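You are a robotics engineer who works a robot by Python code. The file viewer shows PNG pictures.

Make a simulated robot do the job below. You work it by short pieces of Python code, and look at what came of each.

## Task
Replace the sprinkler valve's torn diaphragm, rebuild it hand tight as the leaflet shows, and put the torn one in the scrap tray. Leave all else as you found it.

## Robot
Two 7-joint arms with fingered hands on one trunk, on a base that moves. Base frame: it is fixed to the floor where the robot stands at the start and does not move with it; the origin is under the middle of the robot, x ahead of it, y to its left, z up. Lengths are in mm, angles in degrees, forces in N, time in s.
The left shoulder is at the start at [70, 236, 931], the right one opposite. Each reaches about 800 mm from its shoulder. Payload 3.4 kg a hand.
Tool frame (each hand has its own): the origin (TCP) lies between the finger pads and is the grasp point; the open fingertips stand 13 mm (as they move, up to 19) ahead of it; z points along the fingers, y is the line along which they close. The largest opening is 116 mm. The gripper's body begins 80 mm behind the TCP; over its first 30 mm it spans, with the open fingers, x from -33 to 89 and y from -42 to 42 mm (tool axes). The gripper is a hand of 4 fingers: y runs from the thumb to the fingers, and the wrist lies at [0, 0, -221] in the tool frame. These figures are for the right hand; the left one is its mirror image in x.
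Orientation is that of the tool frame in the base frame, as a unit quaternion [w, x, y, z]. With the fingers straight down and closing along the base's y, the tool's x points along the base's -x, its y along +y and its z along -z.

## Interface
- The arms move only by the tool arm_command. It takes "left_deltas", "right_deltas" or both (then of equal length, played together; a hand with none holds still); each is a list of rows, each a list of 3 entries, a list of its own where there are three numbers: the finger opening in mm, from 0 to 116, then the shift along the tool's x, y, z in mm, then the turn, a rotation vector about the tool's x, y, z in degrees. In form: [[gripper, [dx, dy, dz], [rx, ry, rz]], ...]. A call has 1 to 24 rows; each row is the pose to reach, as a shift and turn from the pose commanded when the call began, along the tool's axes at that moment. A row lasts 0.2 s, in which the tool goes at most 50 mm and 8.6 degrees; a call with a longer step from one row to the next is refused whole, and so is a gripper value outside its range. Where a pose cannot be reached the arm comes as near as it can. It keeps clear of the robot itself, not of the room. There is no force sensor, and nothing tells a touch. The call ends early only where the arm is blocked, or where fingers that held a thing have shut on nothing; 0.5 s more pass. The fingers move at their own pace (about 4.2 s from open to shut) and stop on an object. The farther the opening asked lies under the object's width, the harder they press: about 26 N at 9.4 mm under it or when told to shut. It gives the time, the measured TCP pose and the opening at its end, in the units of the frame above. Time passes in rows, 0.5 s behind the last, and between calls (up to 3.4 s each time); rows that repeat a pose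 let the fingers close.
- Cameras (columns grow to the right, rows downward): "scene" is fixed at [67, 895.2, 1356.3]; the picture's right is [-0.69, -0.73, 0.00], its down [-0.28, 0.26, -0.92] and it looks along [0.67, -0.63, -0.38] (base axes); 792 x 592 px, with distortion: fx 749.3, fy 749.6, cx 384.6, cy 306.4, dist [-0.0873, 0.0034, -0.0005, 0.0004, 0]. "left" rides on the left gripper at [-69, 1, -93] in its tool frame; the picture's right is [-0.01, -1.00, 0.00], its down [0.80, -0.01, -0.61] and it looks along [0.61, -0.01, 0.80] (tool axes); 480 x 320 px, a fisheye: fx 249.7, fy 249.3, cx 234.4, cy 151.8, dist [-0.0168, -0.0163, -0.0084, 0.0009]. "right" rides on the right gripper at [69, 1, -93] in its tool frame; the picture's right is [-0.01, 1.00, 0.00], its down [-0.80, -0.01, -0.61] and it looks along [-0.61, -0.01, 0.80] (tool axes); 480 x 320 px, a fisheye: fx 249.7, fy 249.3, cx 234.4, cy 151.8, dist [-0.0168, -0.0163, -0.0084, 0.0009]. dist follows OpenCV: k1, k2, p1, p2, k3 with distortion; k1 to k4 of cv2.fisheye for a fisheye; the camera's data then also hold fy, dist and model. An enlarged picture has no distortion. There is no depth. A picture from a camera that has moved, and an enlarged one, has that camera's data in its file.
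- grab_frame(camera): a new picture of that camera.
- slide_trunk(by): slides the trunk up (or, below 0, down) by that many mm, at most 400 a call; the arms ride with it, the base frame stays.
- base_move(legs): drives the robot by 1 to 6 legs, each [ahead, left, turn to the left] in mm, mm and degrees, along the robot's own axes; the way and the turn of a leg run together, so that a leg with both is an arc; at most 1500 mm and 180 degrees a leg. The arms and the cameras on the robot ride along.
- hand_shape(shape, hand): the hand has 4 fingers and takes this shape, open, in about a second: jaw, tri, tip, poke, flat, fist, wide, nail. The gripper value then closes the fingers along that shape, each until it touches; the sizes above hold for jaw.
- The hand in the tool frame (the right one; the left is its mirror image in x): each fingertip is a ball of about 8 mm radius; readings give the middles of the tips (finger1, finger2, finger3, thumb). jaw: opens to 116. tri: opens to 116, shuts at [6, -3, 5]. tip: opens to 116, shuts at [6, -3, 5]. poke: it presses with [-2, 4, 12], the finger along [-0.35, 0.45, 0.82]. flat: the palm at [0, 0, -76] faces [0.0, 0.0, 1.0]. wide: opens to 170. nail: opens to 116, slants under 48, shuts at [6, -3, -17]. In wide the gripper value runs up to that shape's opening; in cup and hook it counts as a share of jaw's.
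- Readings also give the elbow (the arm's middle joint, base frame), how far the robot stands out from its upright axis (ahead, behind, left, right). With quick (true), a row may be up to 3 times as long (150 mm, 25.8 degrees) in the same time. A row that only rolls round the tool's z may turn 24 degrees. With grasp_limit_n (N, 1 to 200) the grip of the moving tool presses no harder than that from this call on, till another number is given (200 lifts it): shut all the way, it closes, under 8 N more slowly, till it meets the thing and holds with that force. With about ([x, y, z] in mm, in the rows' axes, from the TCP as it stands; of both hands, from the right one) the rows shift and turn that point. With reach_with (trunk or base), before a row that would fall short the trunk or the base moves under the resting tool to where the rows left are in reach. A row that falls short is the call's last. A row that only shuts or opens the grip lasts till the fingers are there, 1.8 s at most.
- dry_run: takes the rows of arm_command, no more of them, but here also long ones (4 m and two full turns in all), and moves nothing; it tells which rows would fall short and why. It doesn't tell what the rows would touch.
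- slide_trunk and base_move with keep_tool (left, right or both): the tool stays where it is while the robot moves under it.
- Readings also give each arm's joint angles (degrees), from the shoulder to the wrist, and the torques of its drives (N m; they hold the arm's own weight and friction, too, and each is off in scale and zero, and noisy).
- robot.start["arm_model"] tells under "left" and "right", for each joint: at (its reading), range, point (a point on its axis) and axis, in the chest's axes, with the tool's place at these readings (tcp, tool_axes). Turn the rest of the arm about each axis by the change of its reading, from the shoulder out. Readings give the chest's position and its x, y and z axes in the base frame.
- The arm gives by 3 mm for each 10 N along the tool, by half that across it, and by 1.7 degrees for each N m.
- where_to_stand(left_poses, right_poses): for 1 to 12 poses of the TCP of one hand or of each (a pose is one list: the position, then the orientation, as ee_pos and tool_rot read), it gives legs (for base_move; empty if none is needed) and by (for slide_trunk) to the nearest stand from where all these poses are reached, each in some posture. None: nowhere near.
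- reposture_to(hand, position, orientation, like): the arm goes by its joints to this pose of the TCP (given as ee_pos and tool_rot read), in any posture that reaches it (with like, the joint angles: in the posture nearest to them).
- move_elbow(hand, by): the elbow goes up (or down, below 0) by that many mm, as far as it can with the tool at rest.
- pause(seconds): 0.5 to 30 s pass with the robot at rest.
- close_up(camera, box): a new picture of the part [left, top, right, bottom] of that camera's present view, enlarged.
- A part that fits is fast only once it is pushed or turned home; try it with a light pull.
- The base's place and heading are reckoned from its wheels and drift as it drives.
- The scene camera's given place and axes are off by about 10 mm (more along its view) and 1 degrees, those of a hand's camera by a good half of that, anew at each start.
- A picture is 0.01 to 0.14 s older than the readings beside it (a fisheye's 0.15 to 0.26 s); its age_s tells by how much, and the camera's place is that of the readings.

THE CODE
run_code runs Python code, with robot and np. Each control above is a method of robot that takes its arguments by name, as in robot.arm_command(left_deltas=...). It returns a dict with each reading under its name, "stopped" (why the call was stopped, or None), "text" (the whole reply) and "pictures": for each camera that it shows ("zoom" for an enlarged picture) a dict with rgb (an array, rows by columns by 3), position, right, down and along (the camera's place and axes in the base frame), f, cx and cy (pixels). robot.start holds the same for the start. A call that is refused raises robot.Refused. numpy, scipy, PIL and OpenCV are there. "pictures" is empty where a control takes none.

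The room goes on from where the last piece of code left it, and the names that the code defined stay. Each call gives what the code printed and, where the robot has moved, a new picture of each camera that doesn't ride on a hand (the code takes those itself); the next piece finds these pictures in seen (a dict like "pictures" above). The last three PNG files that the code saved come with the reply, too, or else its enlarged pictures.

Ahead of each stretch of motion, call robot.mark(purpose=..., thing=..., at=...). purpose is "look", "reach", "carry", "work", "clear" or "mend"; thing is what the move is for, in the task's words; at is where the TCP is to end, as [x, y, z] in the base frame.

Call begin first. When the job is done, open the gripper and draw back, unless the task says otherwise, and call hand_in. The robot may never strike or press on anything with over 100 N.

Request:
begin()

```text
The code runs in /workdir/runs/start0.
t: 0.0
left_ee_pos: [331.4, 310.1, 1032.0]
left_tool_rot: [0.0, 0.0, 1.0, 0.0]
left_gripper_width: 115.9
left_shape: jaw
left_fingertips: [[-18.6, 66.0, 4.6], [18.9, 66.0, 4.3], [18.9, -65.8, 4.4], [-19.0, -66.1, 4.4]]
left_joint angles: [3.9, 131.9, 32.5, 98.3, -39.1, 110.8, -60.3]
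left_joint torques: [4.5, 5.42, 4.23, -3.41, -0.04, 0.01, 0.0]
left_elbow: [81.4, 428.4, 1126.7]
right_ee_pos: [347.5, 15.4, 1071.5]
right_tool_rot: [0.0, 0.0, 1.0, 0.0]
right_gripper_width: 115.6
right_shape: jaw
right_fingertips: [[18.0, 66.2, 4.4], [-19.5, 66.0, 5.0], [-19.0, -65.8, 5.3], [19.1, -65.8, 4.9]]
right_joint angles: [141.3, 5.1, -87.7, 64.0, -43.4, 115.1, 161.0]
right_joint torques: [5.64, 5.1, 3.04, -5.12, -0.02, 0.03, -0.07]
right_elbow: [242.0, -233.3, 1147.4]
trunk travel left (down, up): [-438.0, 502.0]
robot x, y, heading: [-0.8, 1.7, 0.1]
stands out: [427.0, 263.0, 508.0, 297.0]
chest position: [2.0, 1.4, 930.9]
chest axes: [[1.0, 0.0, -0.0018], [0.0, 1.0, -0.0012], [0.0018, 0.0012, 1.0]]
at 0 s; pictures: scene
```

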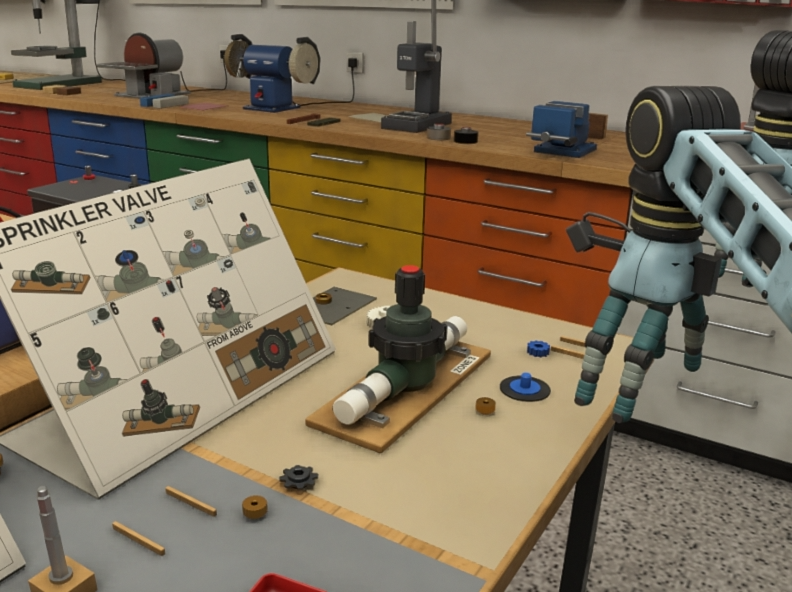

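```python
from PIL import Image
import json
def save(p,name):
    Image.fromarray(np.asarray(p['rgb']).astype(np.uint8)).save(name)
def zoom(cam,box,name):
    r=robot.close_up(camera=cam,box=box)
    p=r['pictures']['zoom']; save(p,name); return p
print(robot.start.keys())
z1=zoom('scene',[0,150,340,500],'z1.png')
print({k:(v if k!='rgb' else v.shape) for k,v in z1.items()})
z2=zoom('scene',[290,240,600,470],'z2.png')
print(json.dumps(robot.start['arm_model']))
```

```text
dict_keys(['stopped', 'text', 't', 'left_ee_pos', 'left_tool_rot', 'left_gripper_width', 'left_shape', 'left_fingertips', 'left_joint angles', 'left_joint torques', 'left_elbow', 'right_ee_pos', 'right_tool_rot', 'right_gripper_width', 'right_shape', 'right_fingertips', 'right_joint angles', 'right_joint torques', 'right_elbow', 'trunk travel left (down, up)', 'robot x, y, heading', 'stands out', 'chest position', 'chest axes', 'pictures', 'arm_model'])
{'position': array([  67. ,  895.2, 1356.3]), 'right': array([-0.6864, -0.7273,  0.    ]), 'down': array([-0.2787,  0.263 , -0.9237]), 'along': array([ 0.6717, -0.634 , -0.3832]), 'f': 1221.2, 'cx': 706.8, 'cy': 261.9, 'age_s': 0.08, 'rgb': (588, 792, 3)}
{"left": {"at": [3.87, 131.88, 32.54, 98.32, -39.13, 110.77, -60.33], "range": [[-66.0, 170.0], [-23.0, 147.0], [-147.0, 147.0], [2.0, 144.0], [-164.0, 164.0], [-115.0, 115.0], [-172.0, 172.0]], "point": [[68.3, 168.1, 0.4], [68.3, 235.0, 0.5], [64.5, 296.0, 55.2], [79.0, 428.1, 196.0], [159.8, 402.6, 251.4], [327.3, 307.0, 325.0], [327.4, 307.0, 270.0]], "axis": [[0.0, -1.0, -0.0012], [0.9976, -0.0001, 0.0694], [0.0463, -0.7437, -0.6669], [0.5802, 0.5635, -0.5881], [-0.8113, 0.4635, -0.3563], [0.4954, 0.8687, 0.002], [-0.0025, -0.0009, 1.0]], "slides": [false, false, false, false, false, false, false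], "tcp": [327.8, 307.2, 103.5], "tool_axes": [[-1.0, 0.0004, -0.0025], [0.0004, 1.0, 0.0009], [0.0025, 0.0009, -1.0]]}, "right": {"at": [141.33, 5.05, -87.67, 63.97, -43.43, 115.14, 161.03], "range": [[-66.0, 170.0], [-23.0, 147.0], [-147.0, 147.0], [2.0, 144.0], [-164.0, 164.0], [-115.0, 115.0], [-172.0, 172.0]], "point": [[68.3, -170.3, 0.0], [68.3, -237.2, -0.1], [119.3, -244.5, 63.8], [238.8, -233.0, 215.6], [283.0, -164.8, 276.0], [343.5, 11.7, 364.2], [343.7, 11.8, 309.2]], "axis": [[0.0, -1.0, -0.0012], [0.7819, 0.0008, -0.6234], [0.621, -0.089, 0.7788], [-0.7835, -0.0412, 0.62], [0.2932, 0.8552, 0.4274], [-0.9456, 0.3253, -0.002], [0.0028, 0.002, -1.0]], "slides": [false, false, false, false, false, false, false], "tcp": [344.2, 12.1, 142.8], "tool_axes": [[-1.0, 0.0002, -0.0028], [0.0002, 1.0, 0.002], [0.0028, 0.002, -1.0]]}}
at 0 s; pictures: z1.png, z2.png
```

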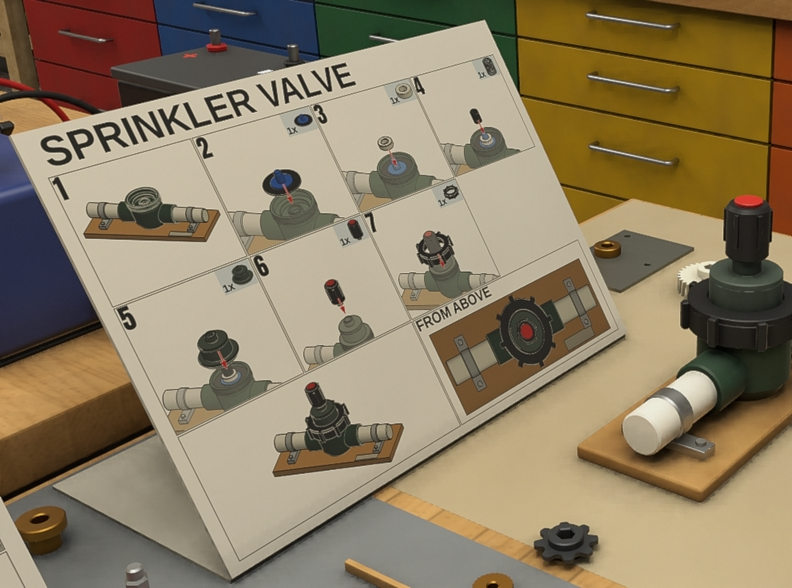

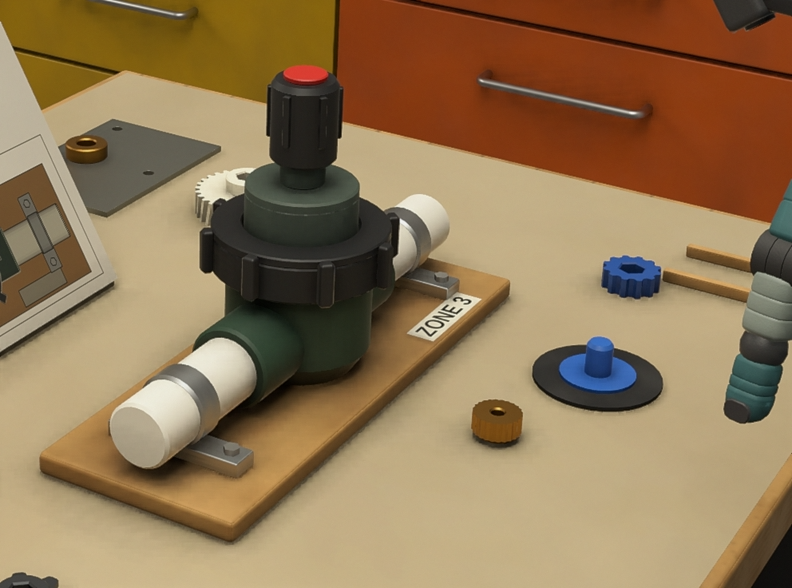

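```python
z=zoom('scene',[60,195,190,300],'z1.png')
z=zoom('scene',[150,165,280,270],'z2.png')
z=zoom('scene',[20,290,150,420],'z3.png')
```

```text
at 0 s; pictures: z1.png, z2.png, z3.png
```

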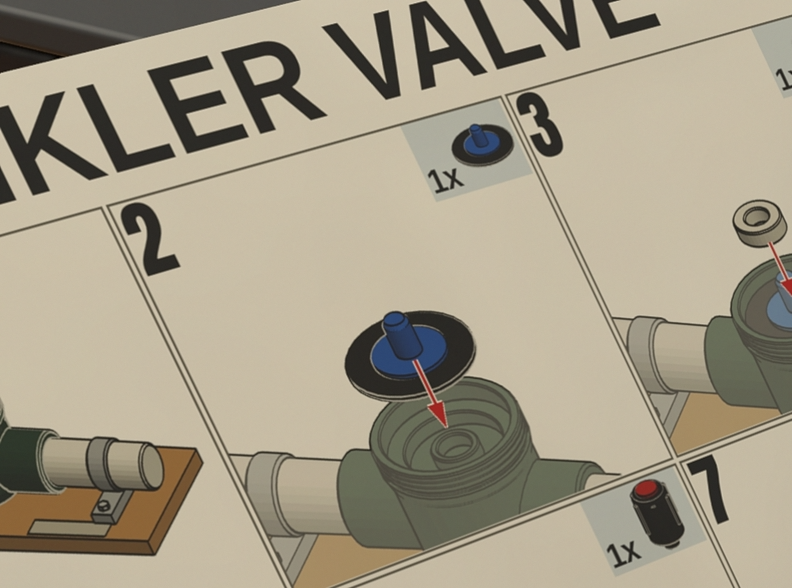

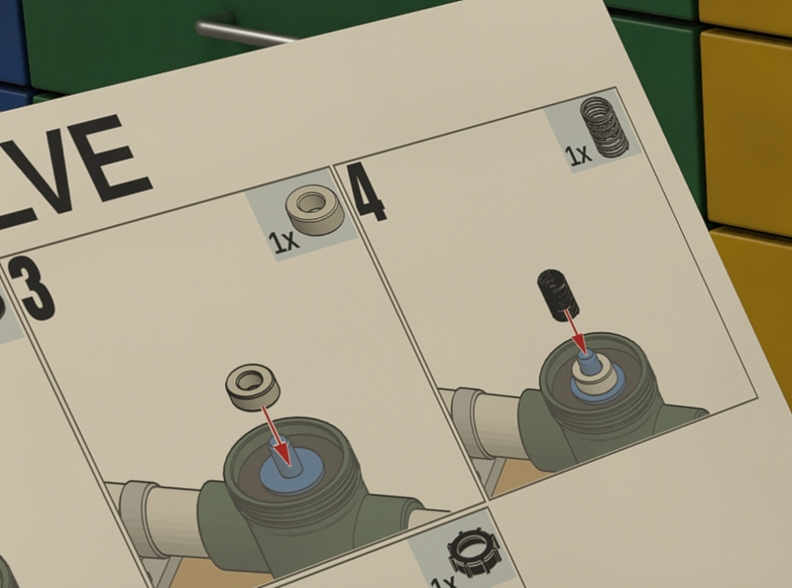

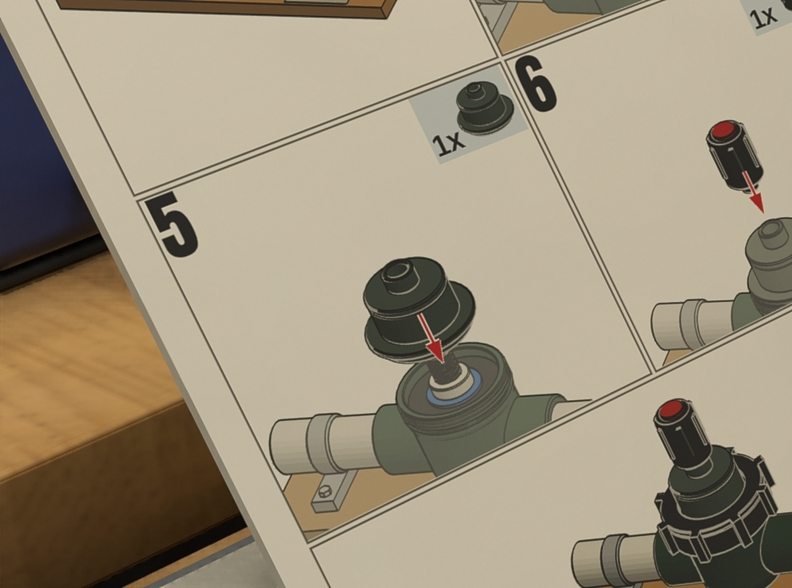

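```python
z=zoom('scene',[110,250,260,380],'z1.png')
z=zoom('scene',[100,360,230,460],'z2.png')
z=zoom('scene',[0,230,120,330],'z3.png')
```

```text
at 0 s; pictures: z1.png, z2.png, z3.png
```

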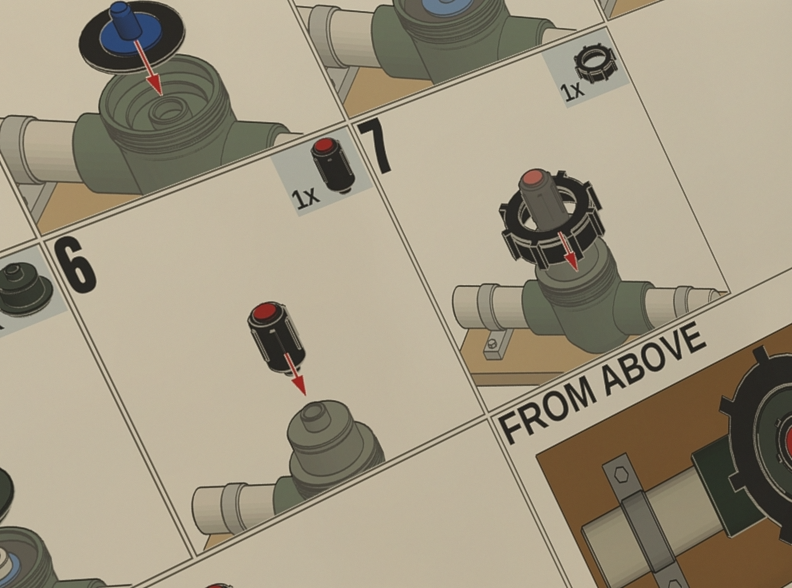

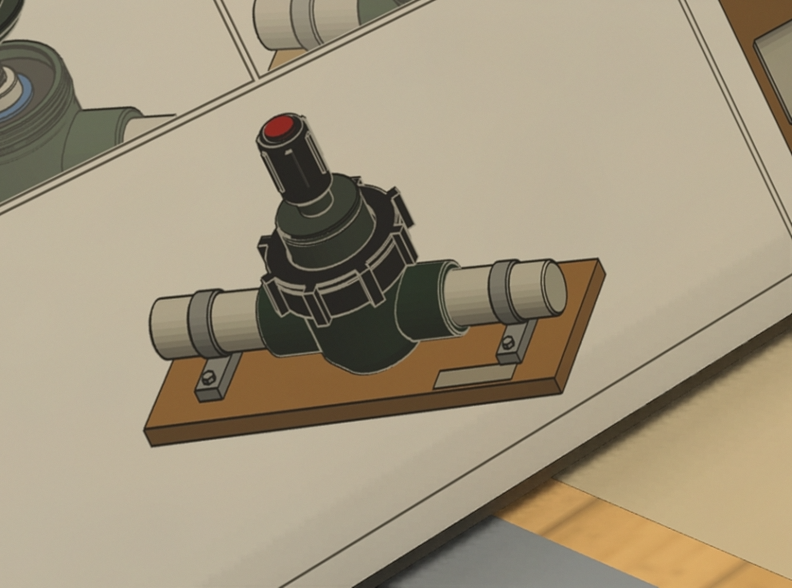

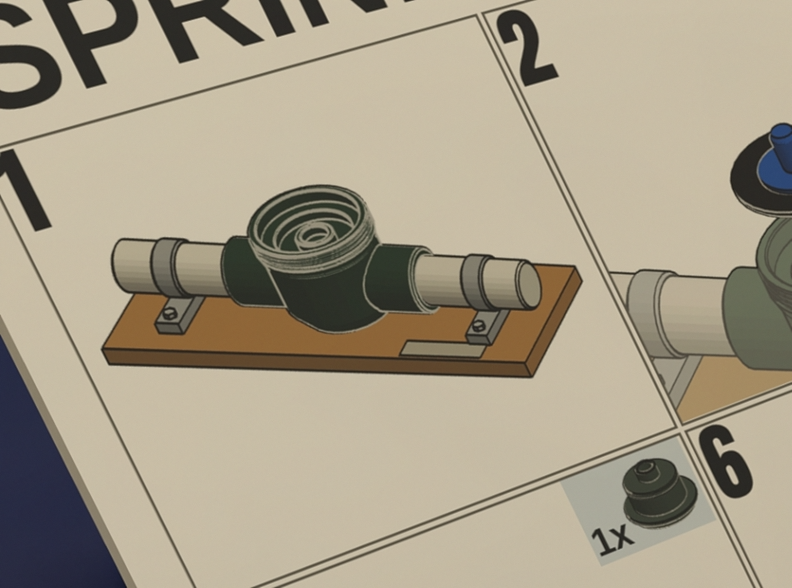

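```python
def grab(cam,name=None):
    p=robot.grab_frame(camera=cam)['pictures'][cam]
    if name: 
        im=Image.fromarray(np.asarray(p['rgb']).astype(np.uint8))
        if cam!='scene': im=im.resize((im.width*2,im.height*2),Image.LANCZOS)
        im.save(name)
    return p
L0=grab('left','l.png'); R0=grab('right','r.png')
for p in (L0,R0): print({k:(v if k!='rgb' else v.shape) for k,v in p.items()})
z=zoom('scene',[345,255,475,400],'z3.png')
```

```text
{'position': array([ 401.2,  311.5, 1125.2]), 'right': array([ 8.e-03, -1.e+00,  8.e-04]), 'down': array([-0.7937, -0.006 ,  0.6083]), 'along': array([-0.6082, -0.0055, -0.7937]), 'f': 249.7, 'cx': 234.4, 'cy': 151.8, 'fy': 249.3, 'dist': array([-0.0168, -0.0163, -0.0084,  0.0009]), 'model': 'fisheye', 'age_s': 0.194, 'rgb': (320, 480, 3)}
{'position': array([ 279.8,   15.3, 1165.6]), 'right': array([ 1.e-02,  1.e+00, -3.e-04]), 'down': array([ 0.7957, -0.0079,  0.6057]), 'along': array([ 0.6056, -0.0063, -0.7957]), 'f': 249.7, 'cx': 234.4, 'cy': 151.8, 'fy': 249.3, 'dist': array([-0.0168, -0.0163, -0.0084,  0.0009]), 'model': 'fisheye', 'age_s': 0.203, 'rgb': (320, 480, 3)}
at 0 s; pictures: l.png, r.png, z3.png
```

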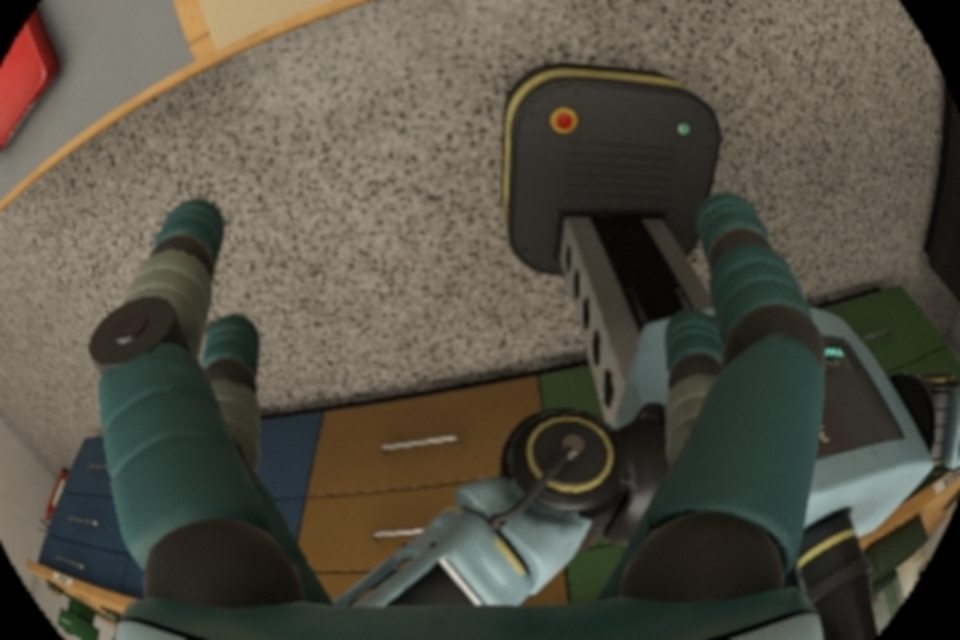

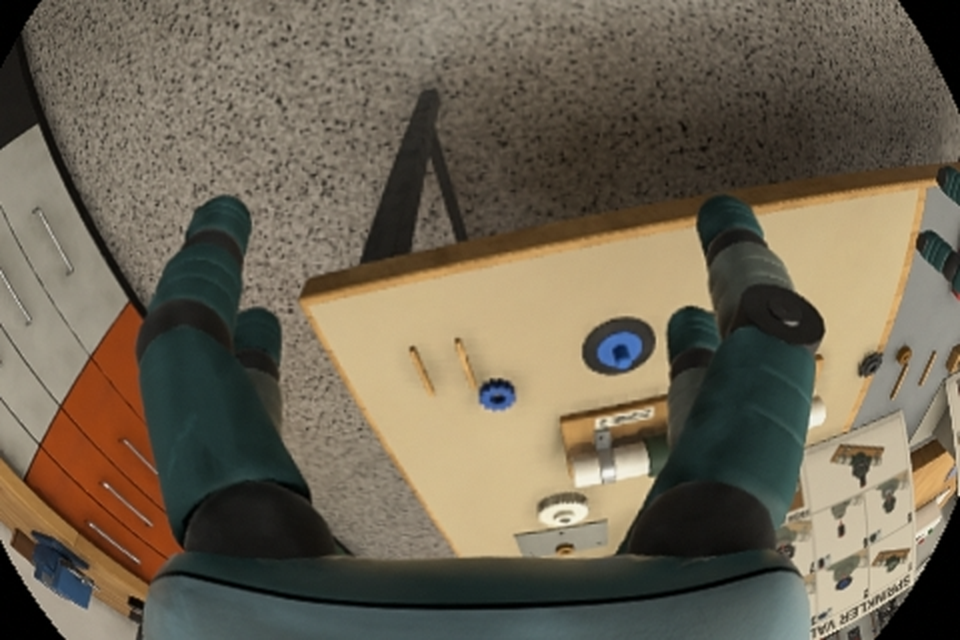

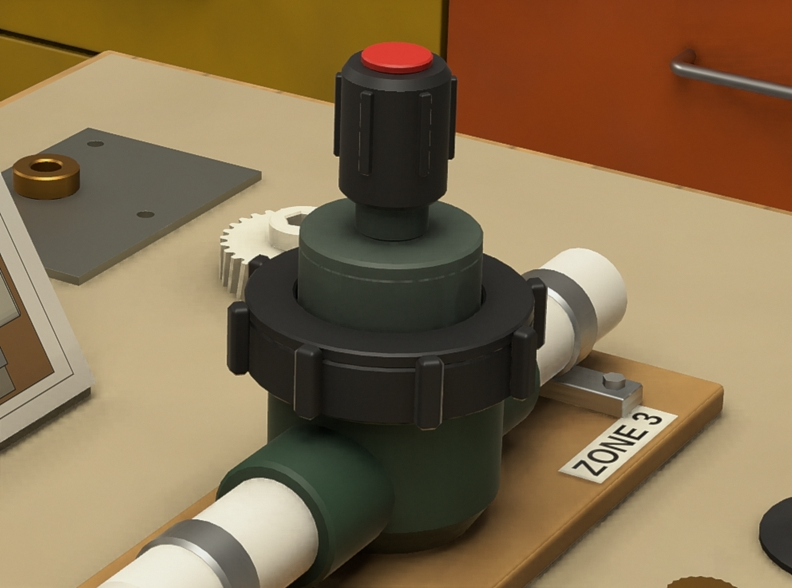

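```python
import cv2
from scipy.spatial.transform import Rotation as Rot
def ray(p,u,v):
    if 'dist' in p and p.get('dist') is not None and len(p['dist']):
        K=np.array([[p['f'],0,p['cx']],[0,p.get('fy',p['f']),p['cy']],[0,0,1.]])
        pt=np.array([[[u,v]]],float)
        if p.get('model')=='fisheye':
            x,y=cv2.fisheye.undistortPoints(pt,K,np.array(p['dist'],float))[0,0]
        else:
            x,y=cv2.undistortPoints(pt,K,np.array(p['dist'],float))[0,0]
    else:
        x=(u-p['cx'])/p['f']; y=(v-p['cy'])/p['f']
    d=x*np.array(p['right'])+y*np.array(p['down'])+np.array(p['along'])
    return np.array(p['position'],float),d/np.linalg.norm(d)
def proj(p,P):
    P=np.atleast_2d(np.array(P,float))-np.array(p['position'])
    c=np.stack([P@p['right'],P@p['down'],P@p['along']],1)
    if 'dist' in p and p.get('dist') is not None and len(p['dist']):
        K=np.array([[p['f'],0,p['cx']],[0,p.get('fy',p['f']),p['cy']],[0,0,1.]])
        if p.get('model')=='fisheye':
            return cv2.fisheye.projectPoints(c[None],np.zeros(3),np.zeros(3),K,np.array(p['dist'],float))[0][0]
        return cv2.projectPoints(c,np.zeros(3),np.zeros(3),K,np.array(p['dist'],float))[0][:,0]
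    return np.stack([p['cx']+p['f']*c[:,0]/c[:,2],p['cy']+p['f']*c[:,1]/c[:,2]],1)
def atz(p,u,v,z):
    o,d=ray(p,u,v); return o+d*(z-o[2])/d[2]
def tri(obs):
    A=np.zeros((3,3));b=np.zeros(3);rs=[]
    for p,u,v in obs:
        o,d=ray(p,u,v);M=np.eye(3)-np.outer(d,d);A+=M;b+=M@o;rs.append((o,M))
    X=np.linalg.solve(A,b)
    return X,[round(float(np.linalg.norm(M@(X-o))),1) for o,M in rs]
np.set_printoptions(precision=1,suppress=True)
S0=robot.start['pictures']['scene']
print({k:(v if k!='rgb' else v.shape) for k,v in S0.items()})
zA=zoom('scene',[200,490,400,592],'z1.png')
zR=zoom('right',[190,130,370,290],'z2.png')
zL=zoom('left',[0,0,130,110],'z3.png')
print({k:(v if k!='rgb' else v.shape) for k,v in zR.items()})
```

```text
{'position': array([  67. ,  895.2, 1356.3]), 'right': array([-0.7, -0.7,  0. ]), 'down': array([-0.3,  0.3, -0.9]), 'along': array([ 0.7, -0.6, -0.4]), 'f': 749.3, 'cx': 384.6, 'cy': 306.4, 'fy': 749.6, 'dist': array([-0.1,  0. , -0. ,  0. ,  0. ]), 'model': 'radial', 'age_s': 0.08, 'rgb': (592, 792, 3)}
{'position': array([ 279.8,   15.3, 1165.6]), 'right': array([ 0.,  1., -0.]), 'down': array([ 0.8, -0. ,  0.6]), 'along': array([ 0.6, -0. , -0.8]), 'f': 527.0, 'cx': 106.8, 'cy': 75.4, 'age_s': 0.203, 'rgb': (480, 480, 3)}
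at 0 s; pictures: z1.png, z2.png, z3.png
```

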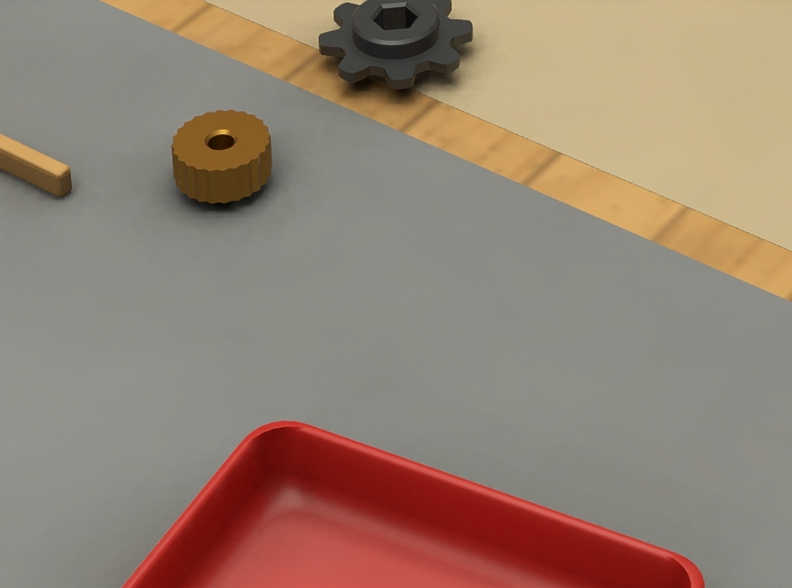

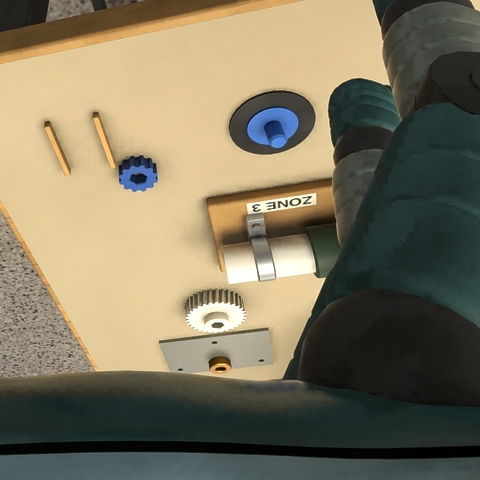

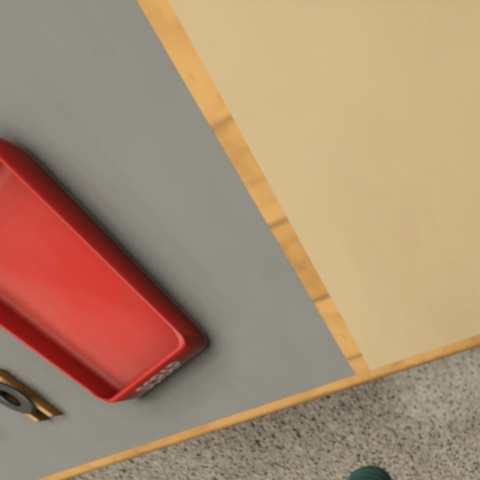

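```python
zL2=zoom('left',[10,30,40,60],'z1.png')
zS=zoom('scene',[290,240,600,470],'z2.png')
print('pin top',tri([(zS,599,342),(zR,278,141)]))
print('dia center',tri([(zS,598,375),(zR,272,123)]))
print('blue gear',tri([(zS,631,268),(zR,138,177)]))
print('board corner',tri([(zS,510,280),(zR,207,199)]))
print('bolt',tri([(zS,442,276),(zR,256,227)]))
print('brass bush',tri([(zS,86,143),(zR,220,368)]))
print('plate corner',tri([(zS,221,148),(zR,159,341)]))
print('stick end',tri([(zS,688,246),(zR,67,175)]))
print('table seam',tri([(S0,497,571),(zL,370,369)]), tri([(S0,487,581),(zL,355,374)]))
```

```text
pin top (array([576.8, 145.4, 879.5]), [11.4, 11.4])
dia center (array([575.5, 145.3, 860.4]), [11.4, 11.4])
blue gear (array([632.1,  38.9, 867.4]), [12.4, 12.4])
board corner (array([669.5, 102.7, 864.6]), [15.3, 15.3])
bolt (array([686.8, 146.4, 878.4]), [12.0, 12.0])
brass bush (array([1000.6,  153.3,  866.5]), [15.1, 15.1])
plate corner (array([952. ,  73.1, 855.1]), [15.0, 15.0])
stick end (array([634.3, -22.6, 861.9]), [11.9, 11.9])
table seam (array([381.4, 450.2, 869.5]), [4.6, 4.6]) (array([378.5, 466.1, 869. ]), [5.9, 5.9])
at 0 s; pictures: z1.png, z2.png
```

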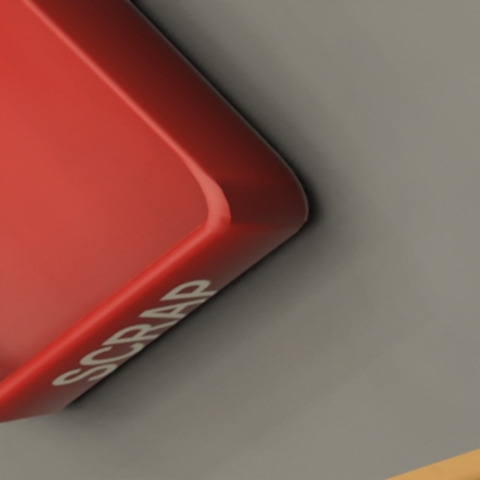

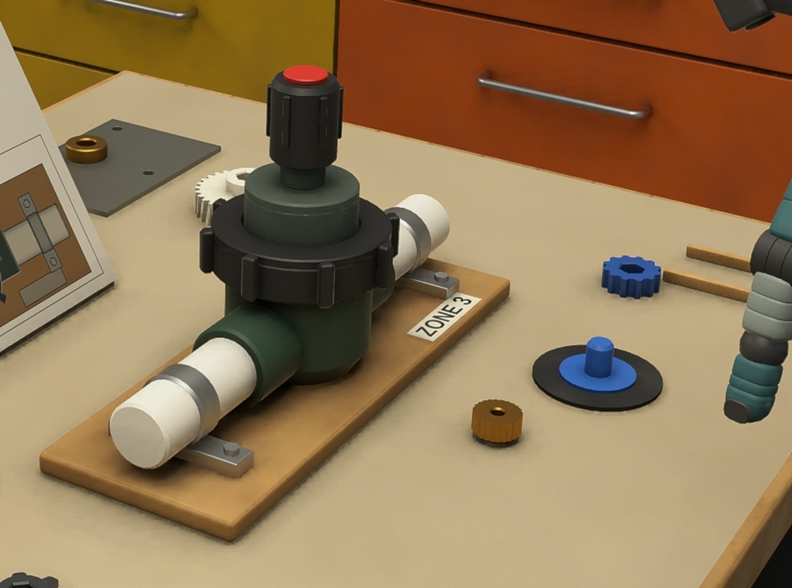

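```python
from PIL import ImageDraw
def q2R(q): return Rot.from_quat([q[1],q[2],q[3],q[0]]).as_matrix()
def R2q(R):
    q=Rot.from_matrix(R).as_quat(); return [float(q[3]),float(q[0]),float(q[1]),float(q[2])]
def tips(st,h): return np.array(st[h+'_ee_pos'])+np.array(st[h+'_fingertips'])@q2R(st[h+'_tool_rot']).T
def overlay(p,name,pts=None,rad=None,polys=None,scale=1,gamma=1.0):
    a=np.asarray(p['rgb']).astype(float)
    a=(255*(a/255)**gamma).astype(np.uint8)
    im=Image.fromarray(a)
    if scale!=1: im=im.resize((int(im.width*scale),int(im.height*scale)),Image.LANCZOS)
    d=ImageDraw.Draw(im)
    if pts is not None:
        for P in np.atleast_2d(pts):
            u,v=(proj(p,P)[0]+.5)*scale-.5
            r=2 if rad is None else scale*rad*p['f']/((P-p['position'])@p['along'])
            d.ellipse([u-r,v-r,u+r,v+r],outline=(255,0,255)); d.point([u,v],fill=(255,0,255))
    for pl in polys or []:
        uv=(proj(p,pl)+.5)*scale-.5
        d.line([tuple(x) for x in uv],fill=(0,255,255),width=1)
    im.save(name)
st=robot.start
zT=zoom('scene',[565,310,715,440],'z1.png'); overlay(zT,'z1.png',tips(st,'left'),8,gamma=.7,scale=1.5)
zH=zoom('scene',[550,190,750,440],'z2.png'); overlay(zH,'z2.png',np.array(st['left_ee_pos'])+[[0,0,0],[0,0,76],[0,0,123],[69,1,93],[0,0,221]],gamma=.7,scale=1.5)
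overlay(R0,'z3.png',tips(st,'right'),8,scale=2.5,gamma=.7)
```

```text
at 0 s; pictures: z1.png, z2.png, z3.png
```

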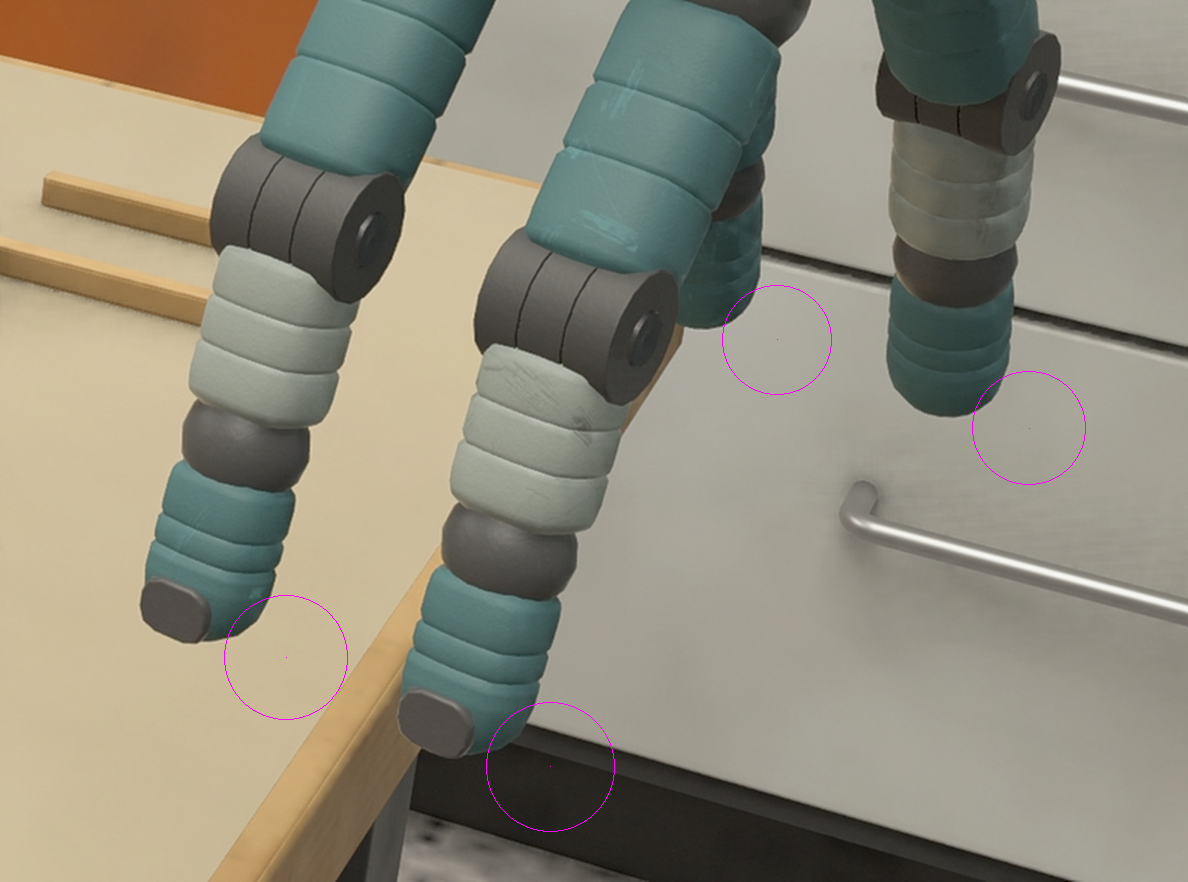

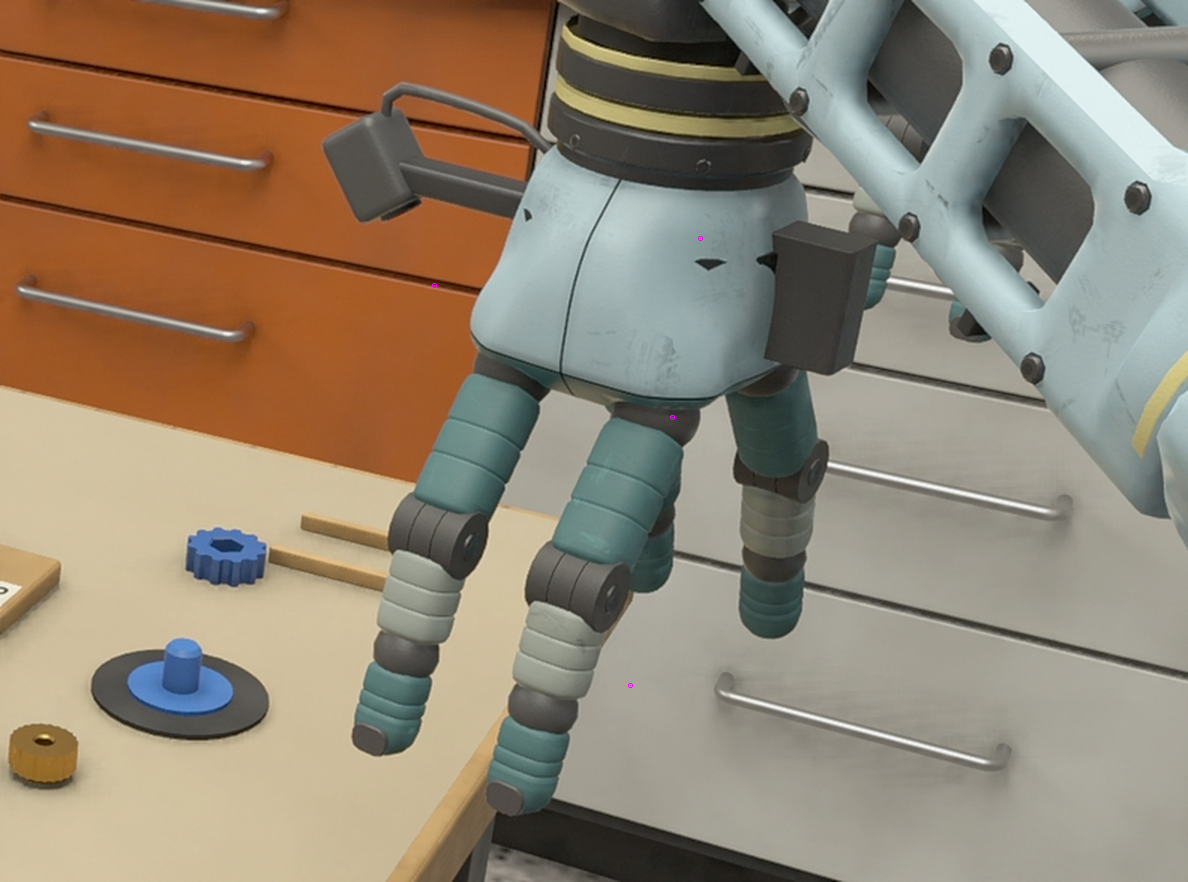

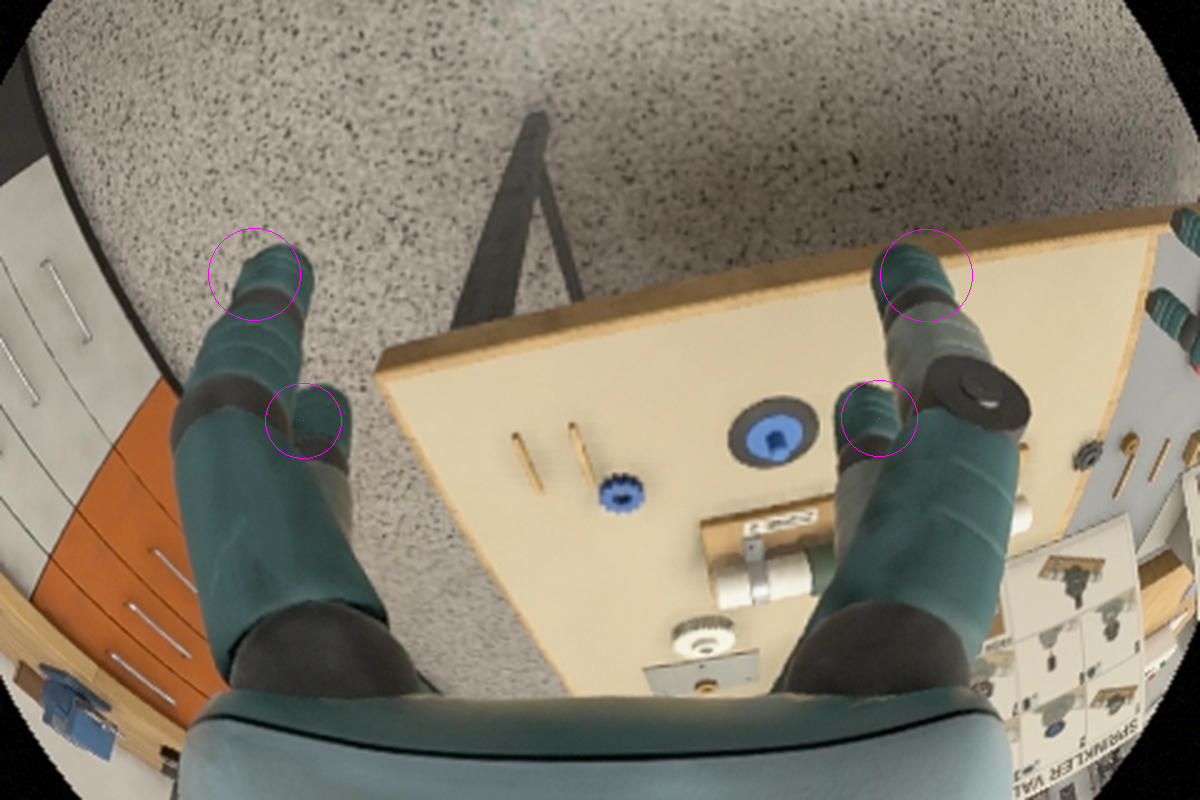

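```python
np.set_printoptions(precision=2,suppress=True)
print(st['left_tool_rot'],st['right_tool_rot'],st['left_ee_pos'])
print(st['text'][:600])
def zoomP(cam,base,P,half):
    u,v=proj(base,P)[0]
    W,H=(792,592) if cam=='scene' else (480,320)
    hw=half*(4/3 if cam=='scene' else 1)
    box=[int(max(0,u-hw)),int(max(0,v-half)),int(min(W,u+hw)),int(min(H,v+half))]
    return robot.close_up(camera=cam,box=box)['pictures']['zoom']
def montage(ps,name,cols=2,gamma=.7,grid=0):
    ims=[]
    for p in ps:
        a=np.asarray(p['rgb'] if isinstance(p,dict) else p).astype(float); a=(255*(a/255)**gamma).astype(np.uint8); ims.append(Image.fromarray(a))
    w=max(i.width for i in ims);h=max(i.height for i in ims)
    M=Image.new('RGB',(w*cols,h*((len(ims)+cols-1)//cols)))
    for k,i in enumerate(ims): M.paste(i,((k%cols)*w,(k//cols)*h))
    M.save(name); return w,h
RT=[zoomP('right',R0,P,35) for P in tips(st,'right')]
LT=[zoomP('left',L0,P,35) for P in tips(st,'left')]
print(montage(RT,'z1.png'),montage(LT,'z2.png'))
zRL=zoom('right',[400,70,480,220],'z3.png')
```

```text
[0.0, 0.0, 1.0, 0.0] [0.0, 0.0, 1.0, 0.0] [331.4, 310.1, 1032.0]
t: 0.0
left_ee_pos: [331.4, 310.1, 1032.0]
left_tool_rot: [0.0, 0.0, 1.0, 0.0]
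left_gripper_width: 115.9
left_shape: jaw
left_fingertips: [[-18.6, 66.0, 4.6], [18.9, 66.0, 4.3], [18.9, -65.8, 4.4], [-19.0, -66.1, 4.4]]
left_joint angles: [3.9, 131.9, 32.5, 98.3, -39.1, 110.8, -60.3]
left_joint torques: [4.5, 5.42, 4.23, -3.41, -0.04, 0.01, 0.0]
left_elbow: [81.4, 428.4, 1126.7]
right_ee_pos: [347.5, 15.4, 1071.5]
right_tool_rot: [0.0, 0.0, 1.0, 0.0]
right_gripper_width: 115.6
right_shape: jaw
right_fingertips: [[18.0, 66.2, 4.4], [-19.5, 66.0, 5.0], [-19.0, -65.8, 5.3], [19.1, -65.8, 4.9]]
rig
(480, 480) (480, 480)
at 0 s; pictures: z1.png, z2.png, z3.png
```

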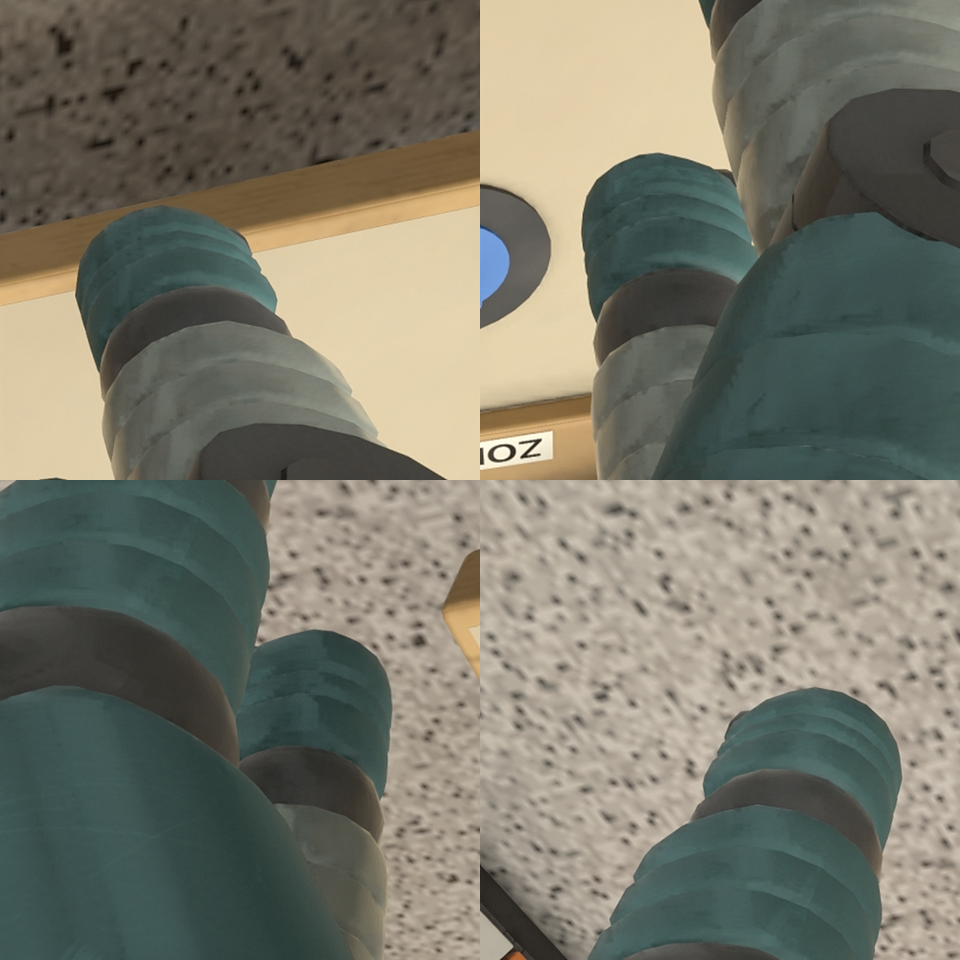

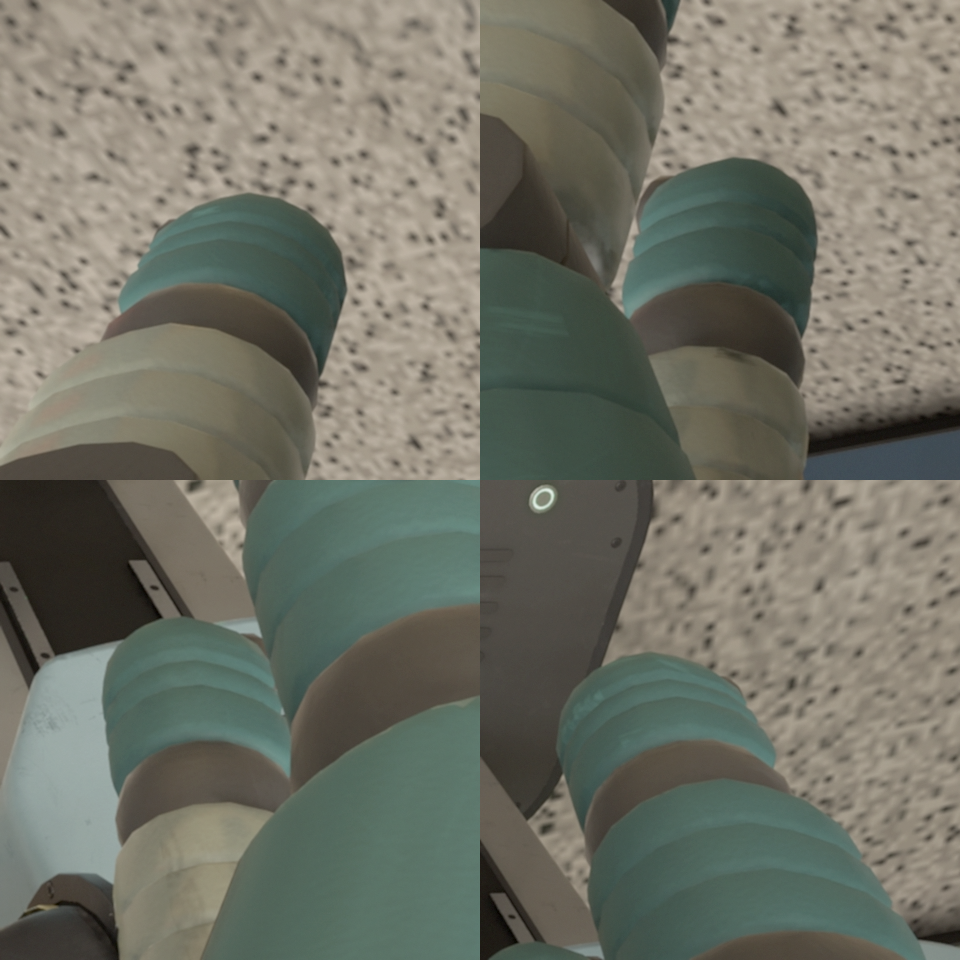

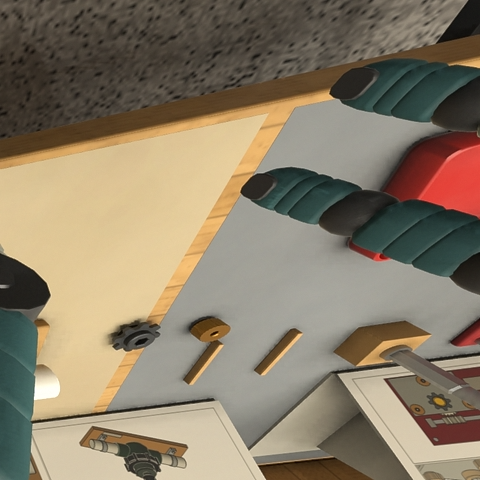

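```python
zV1=zoom('scene',[240,120,460,300],'z1.png')
zV2=zoom('scene',[470,400,730,592],'z2.png')
zV3=zoom('scene',[90,420,330,592],'z3.png')
```

```text
at 0 s; pictures: z1.png, z2.png, z3.png
```

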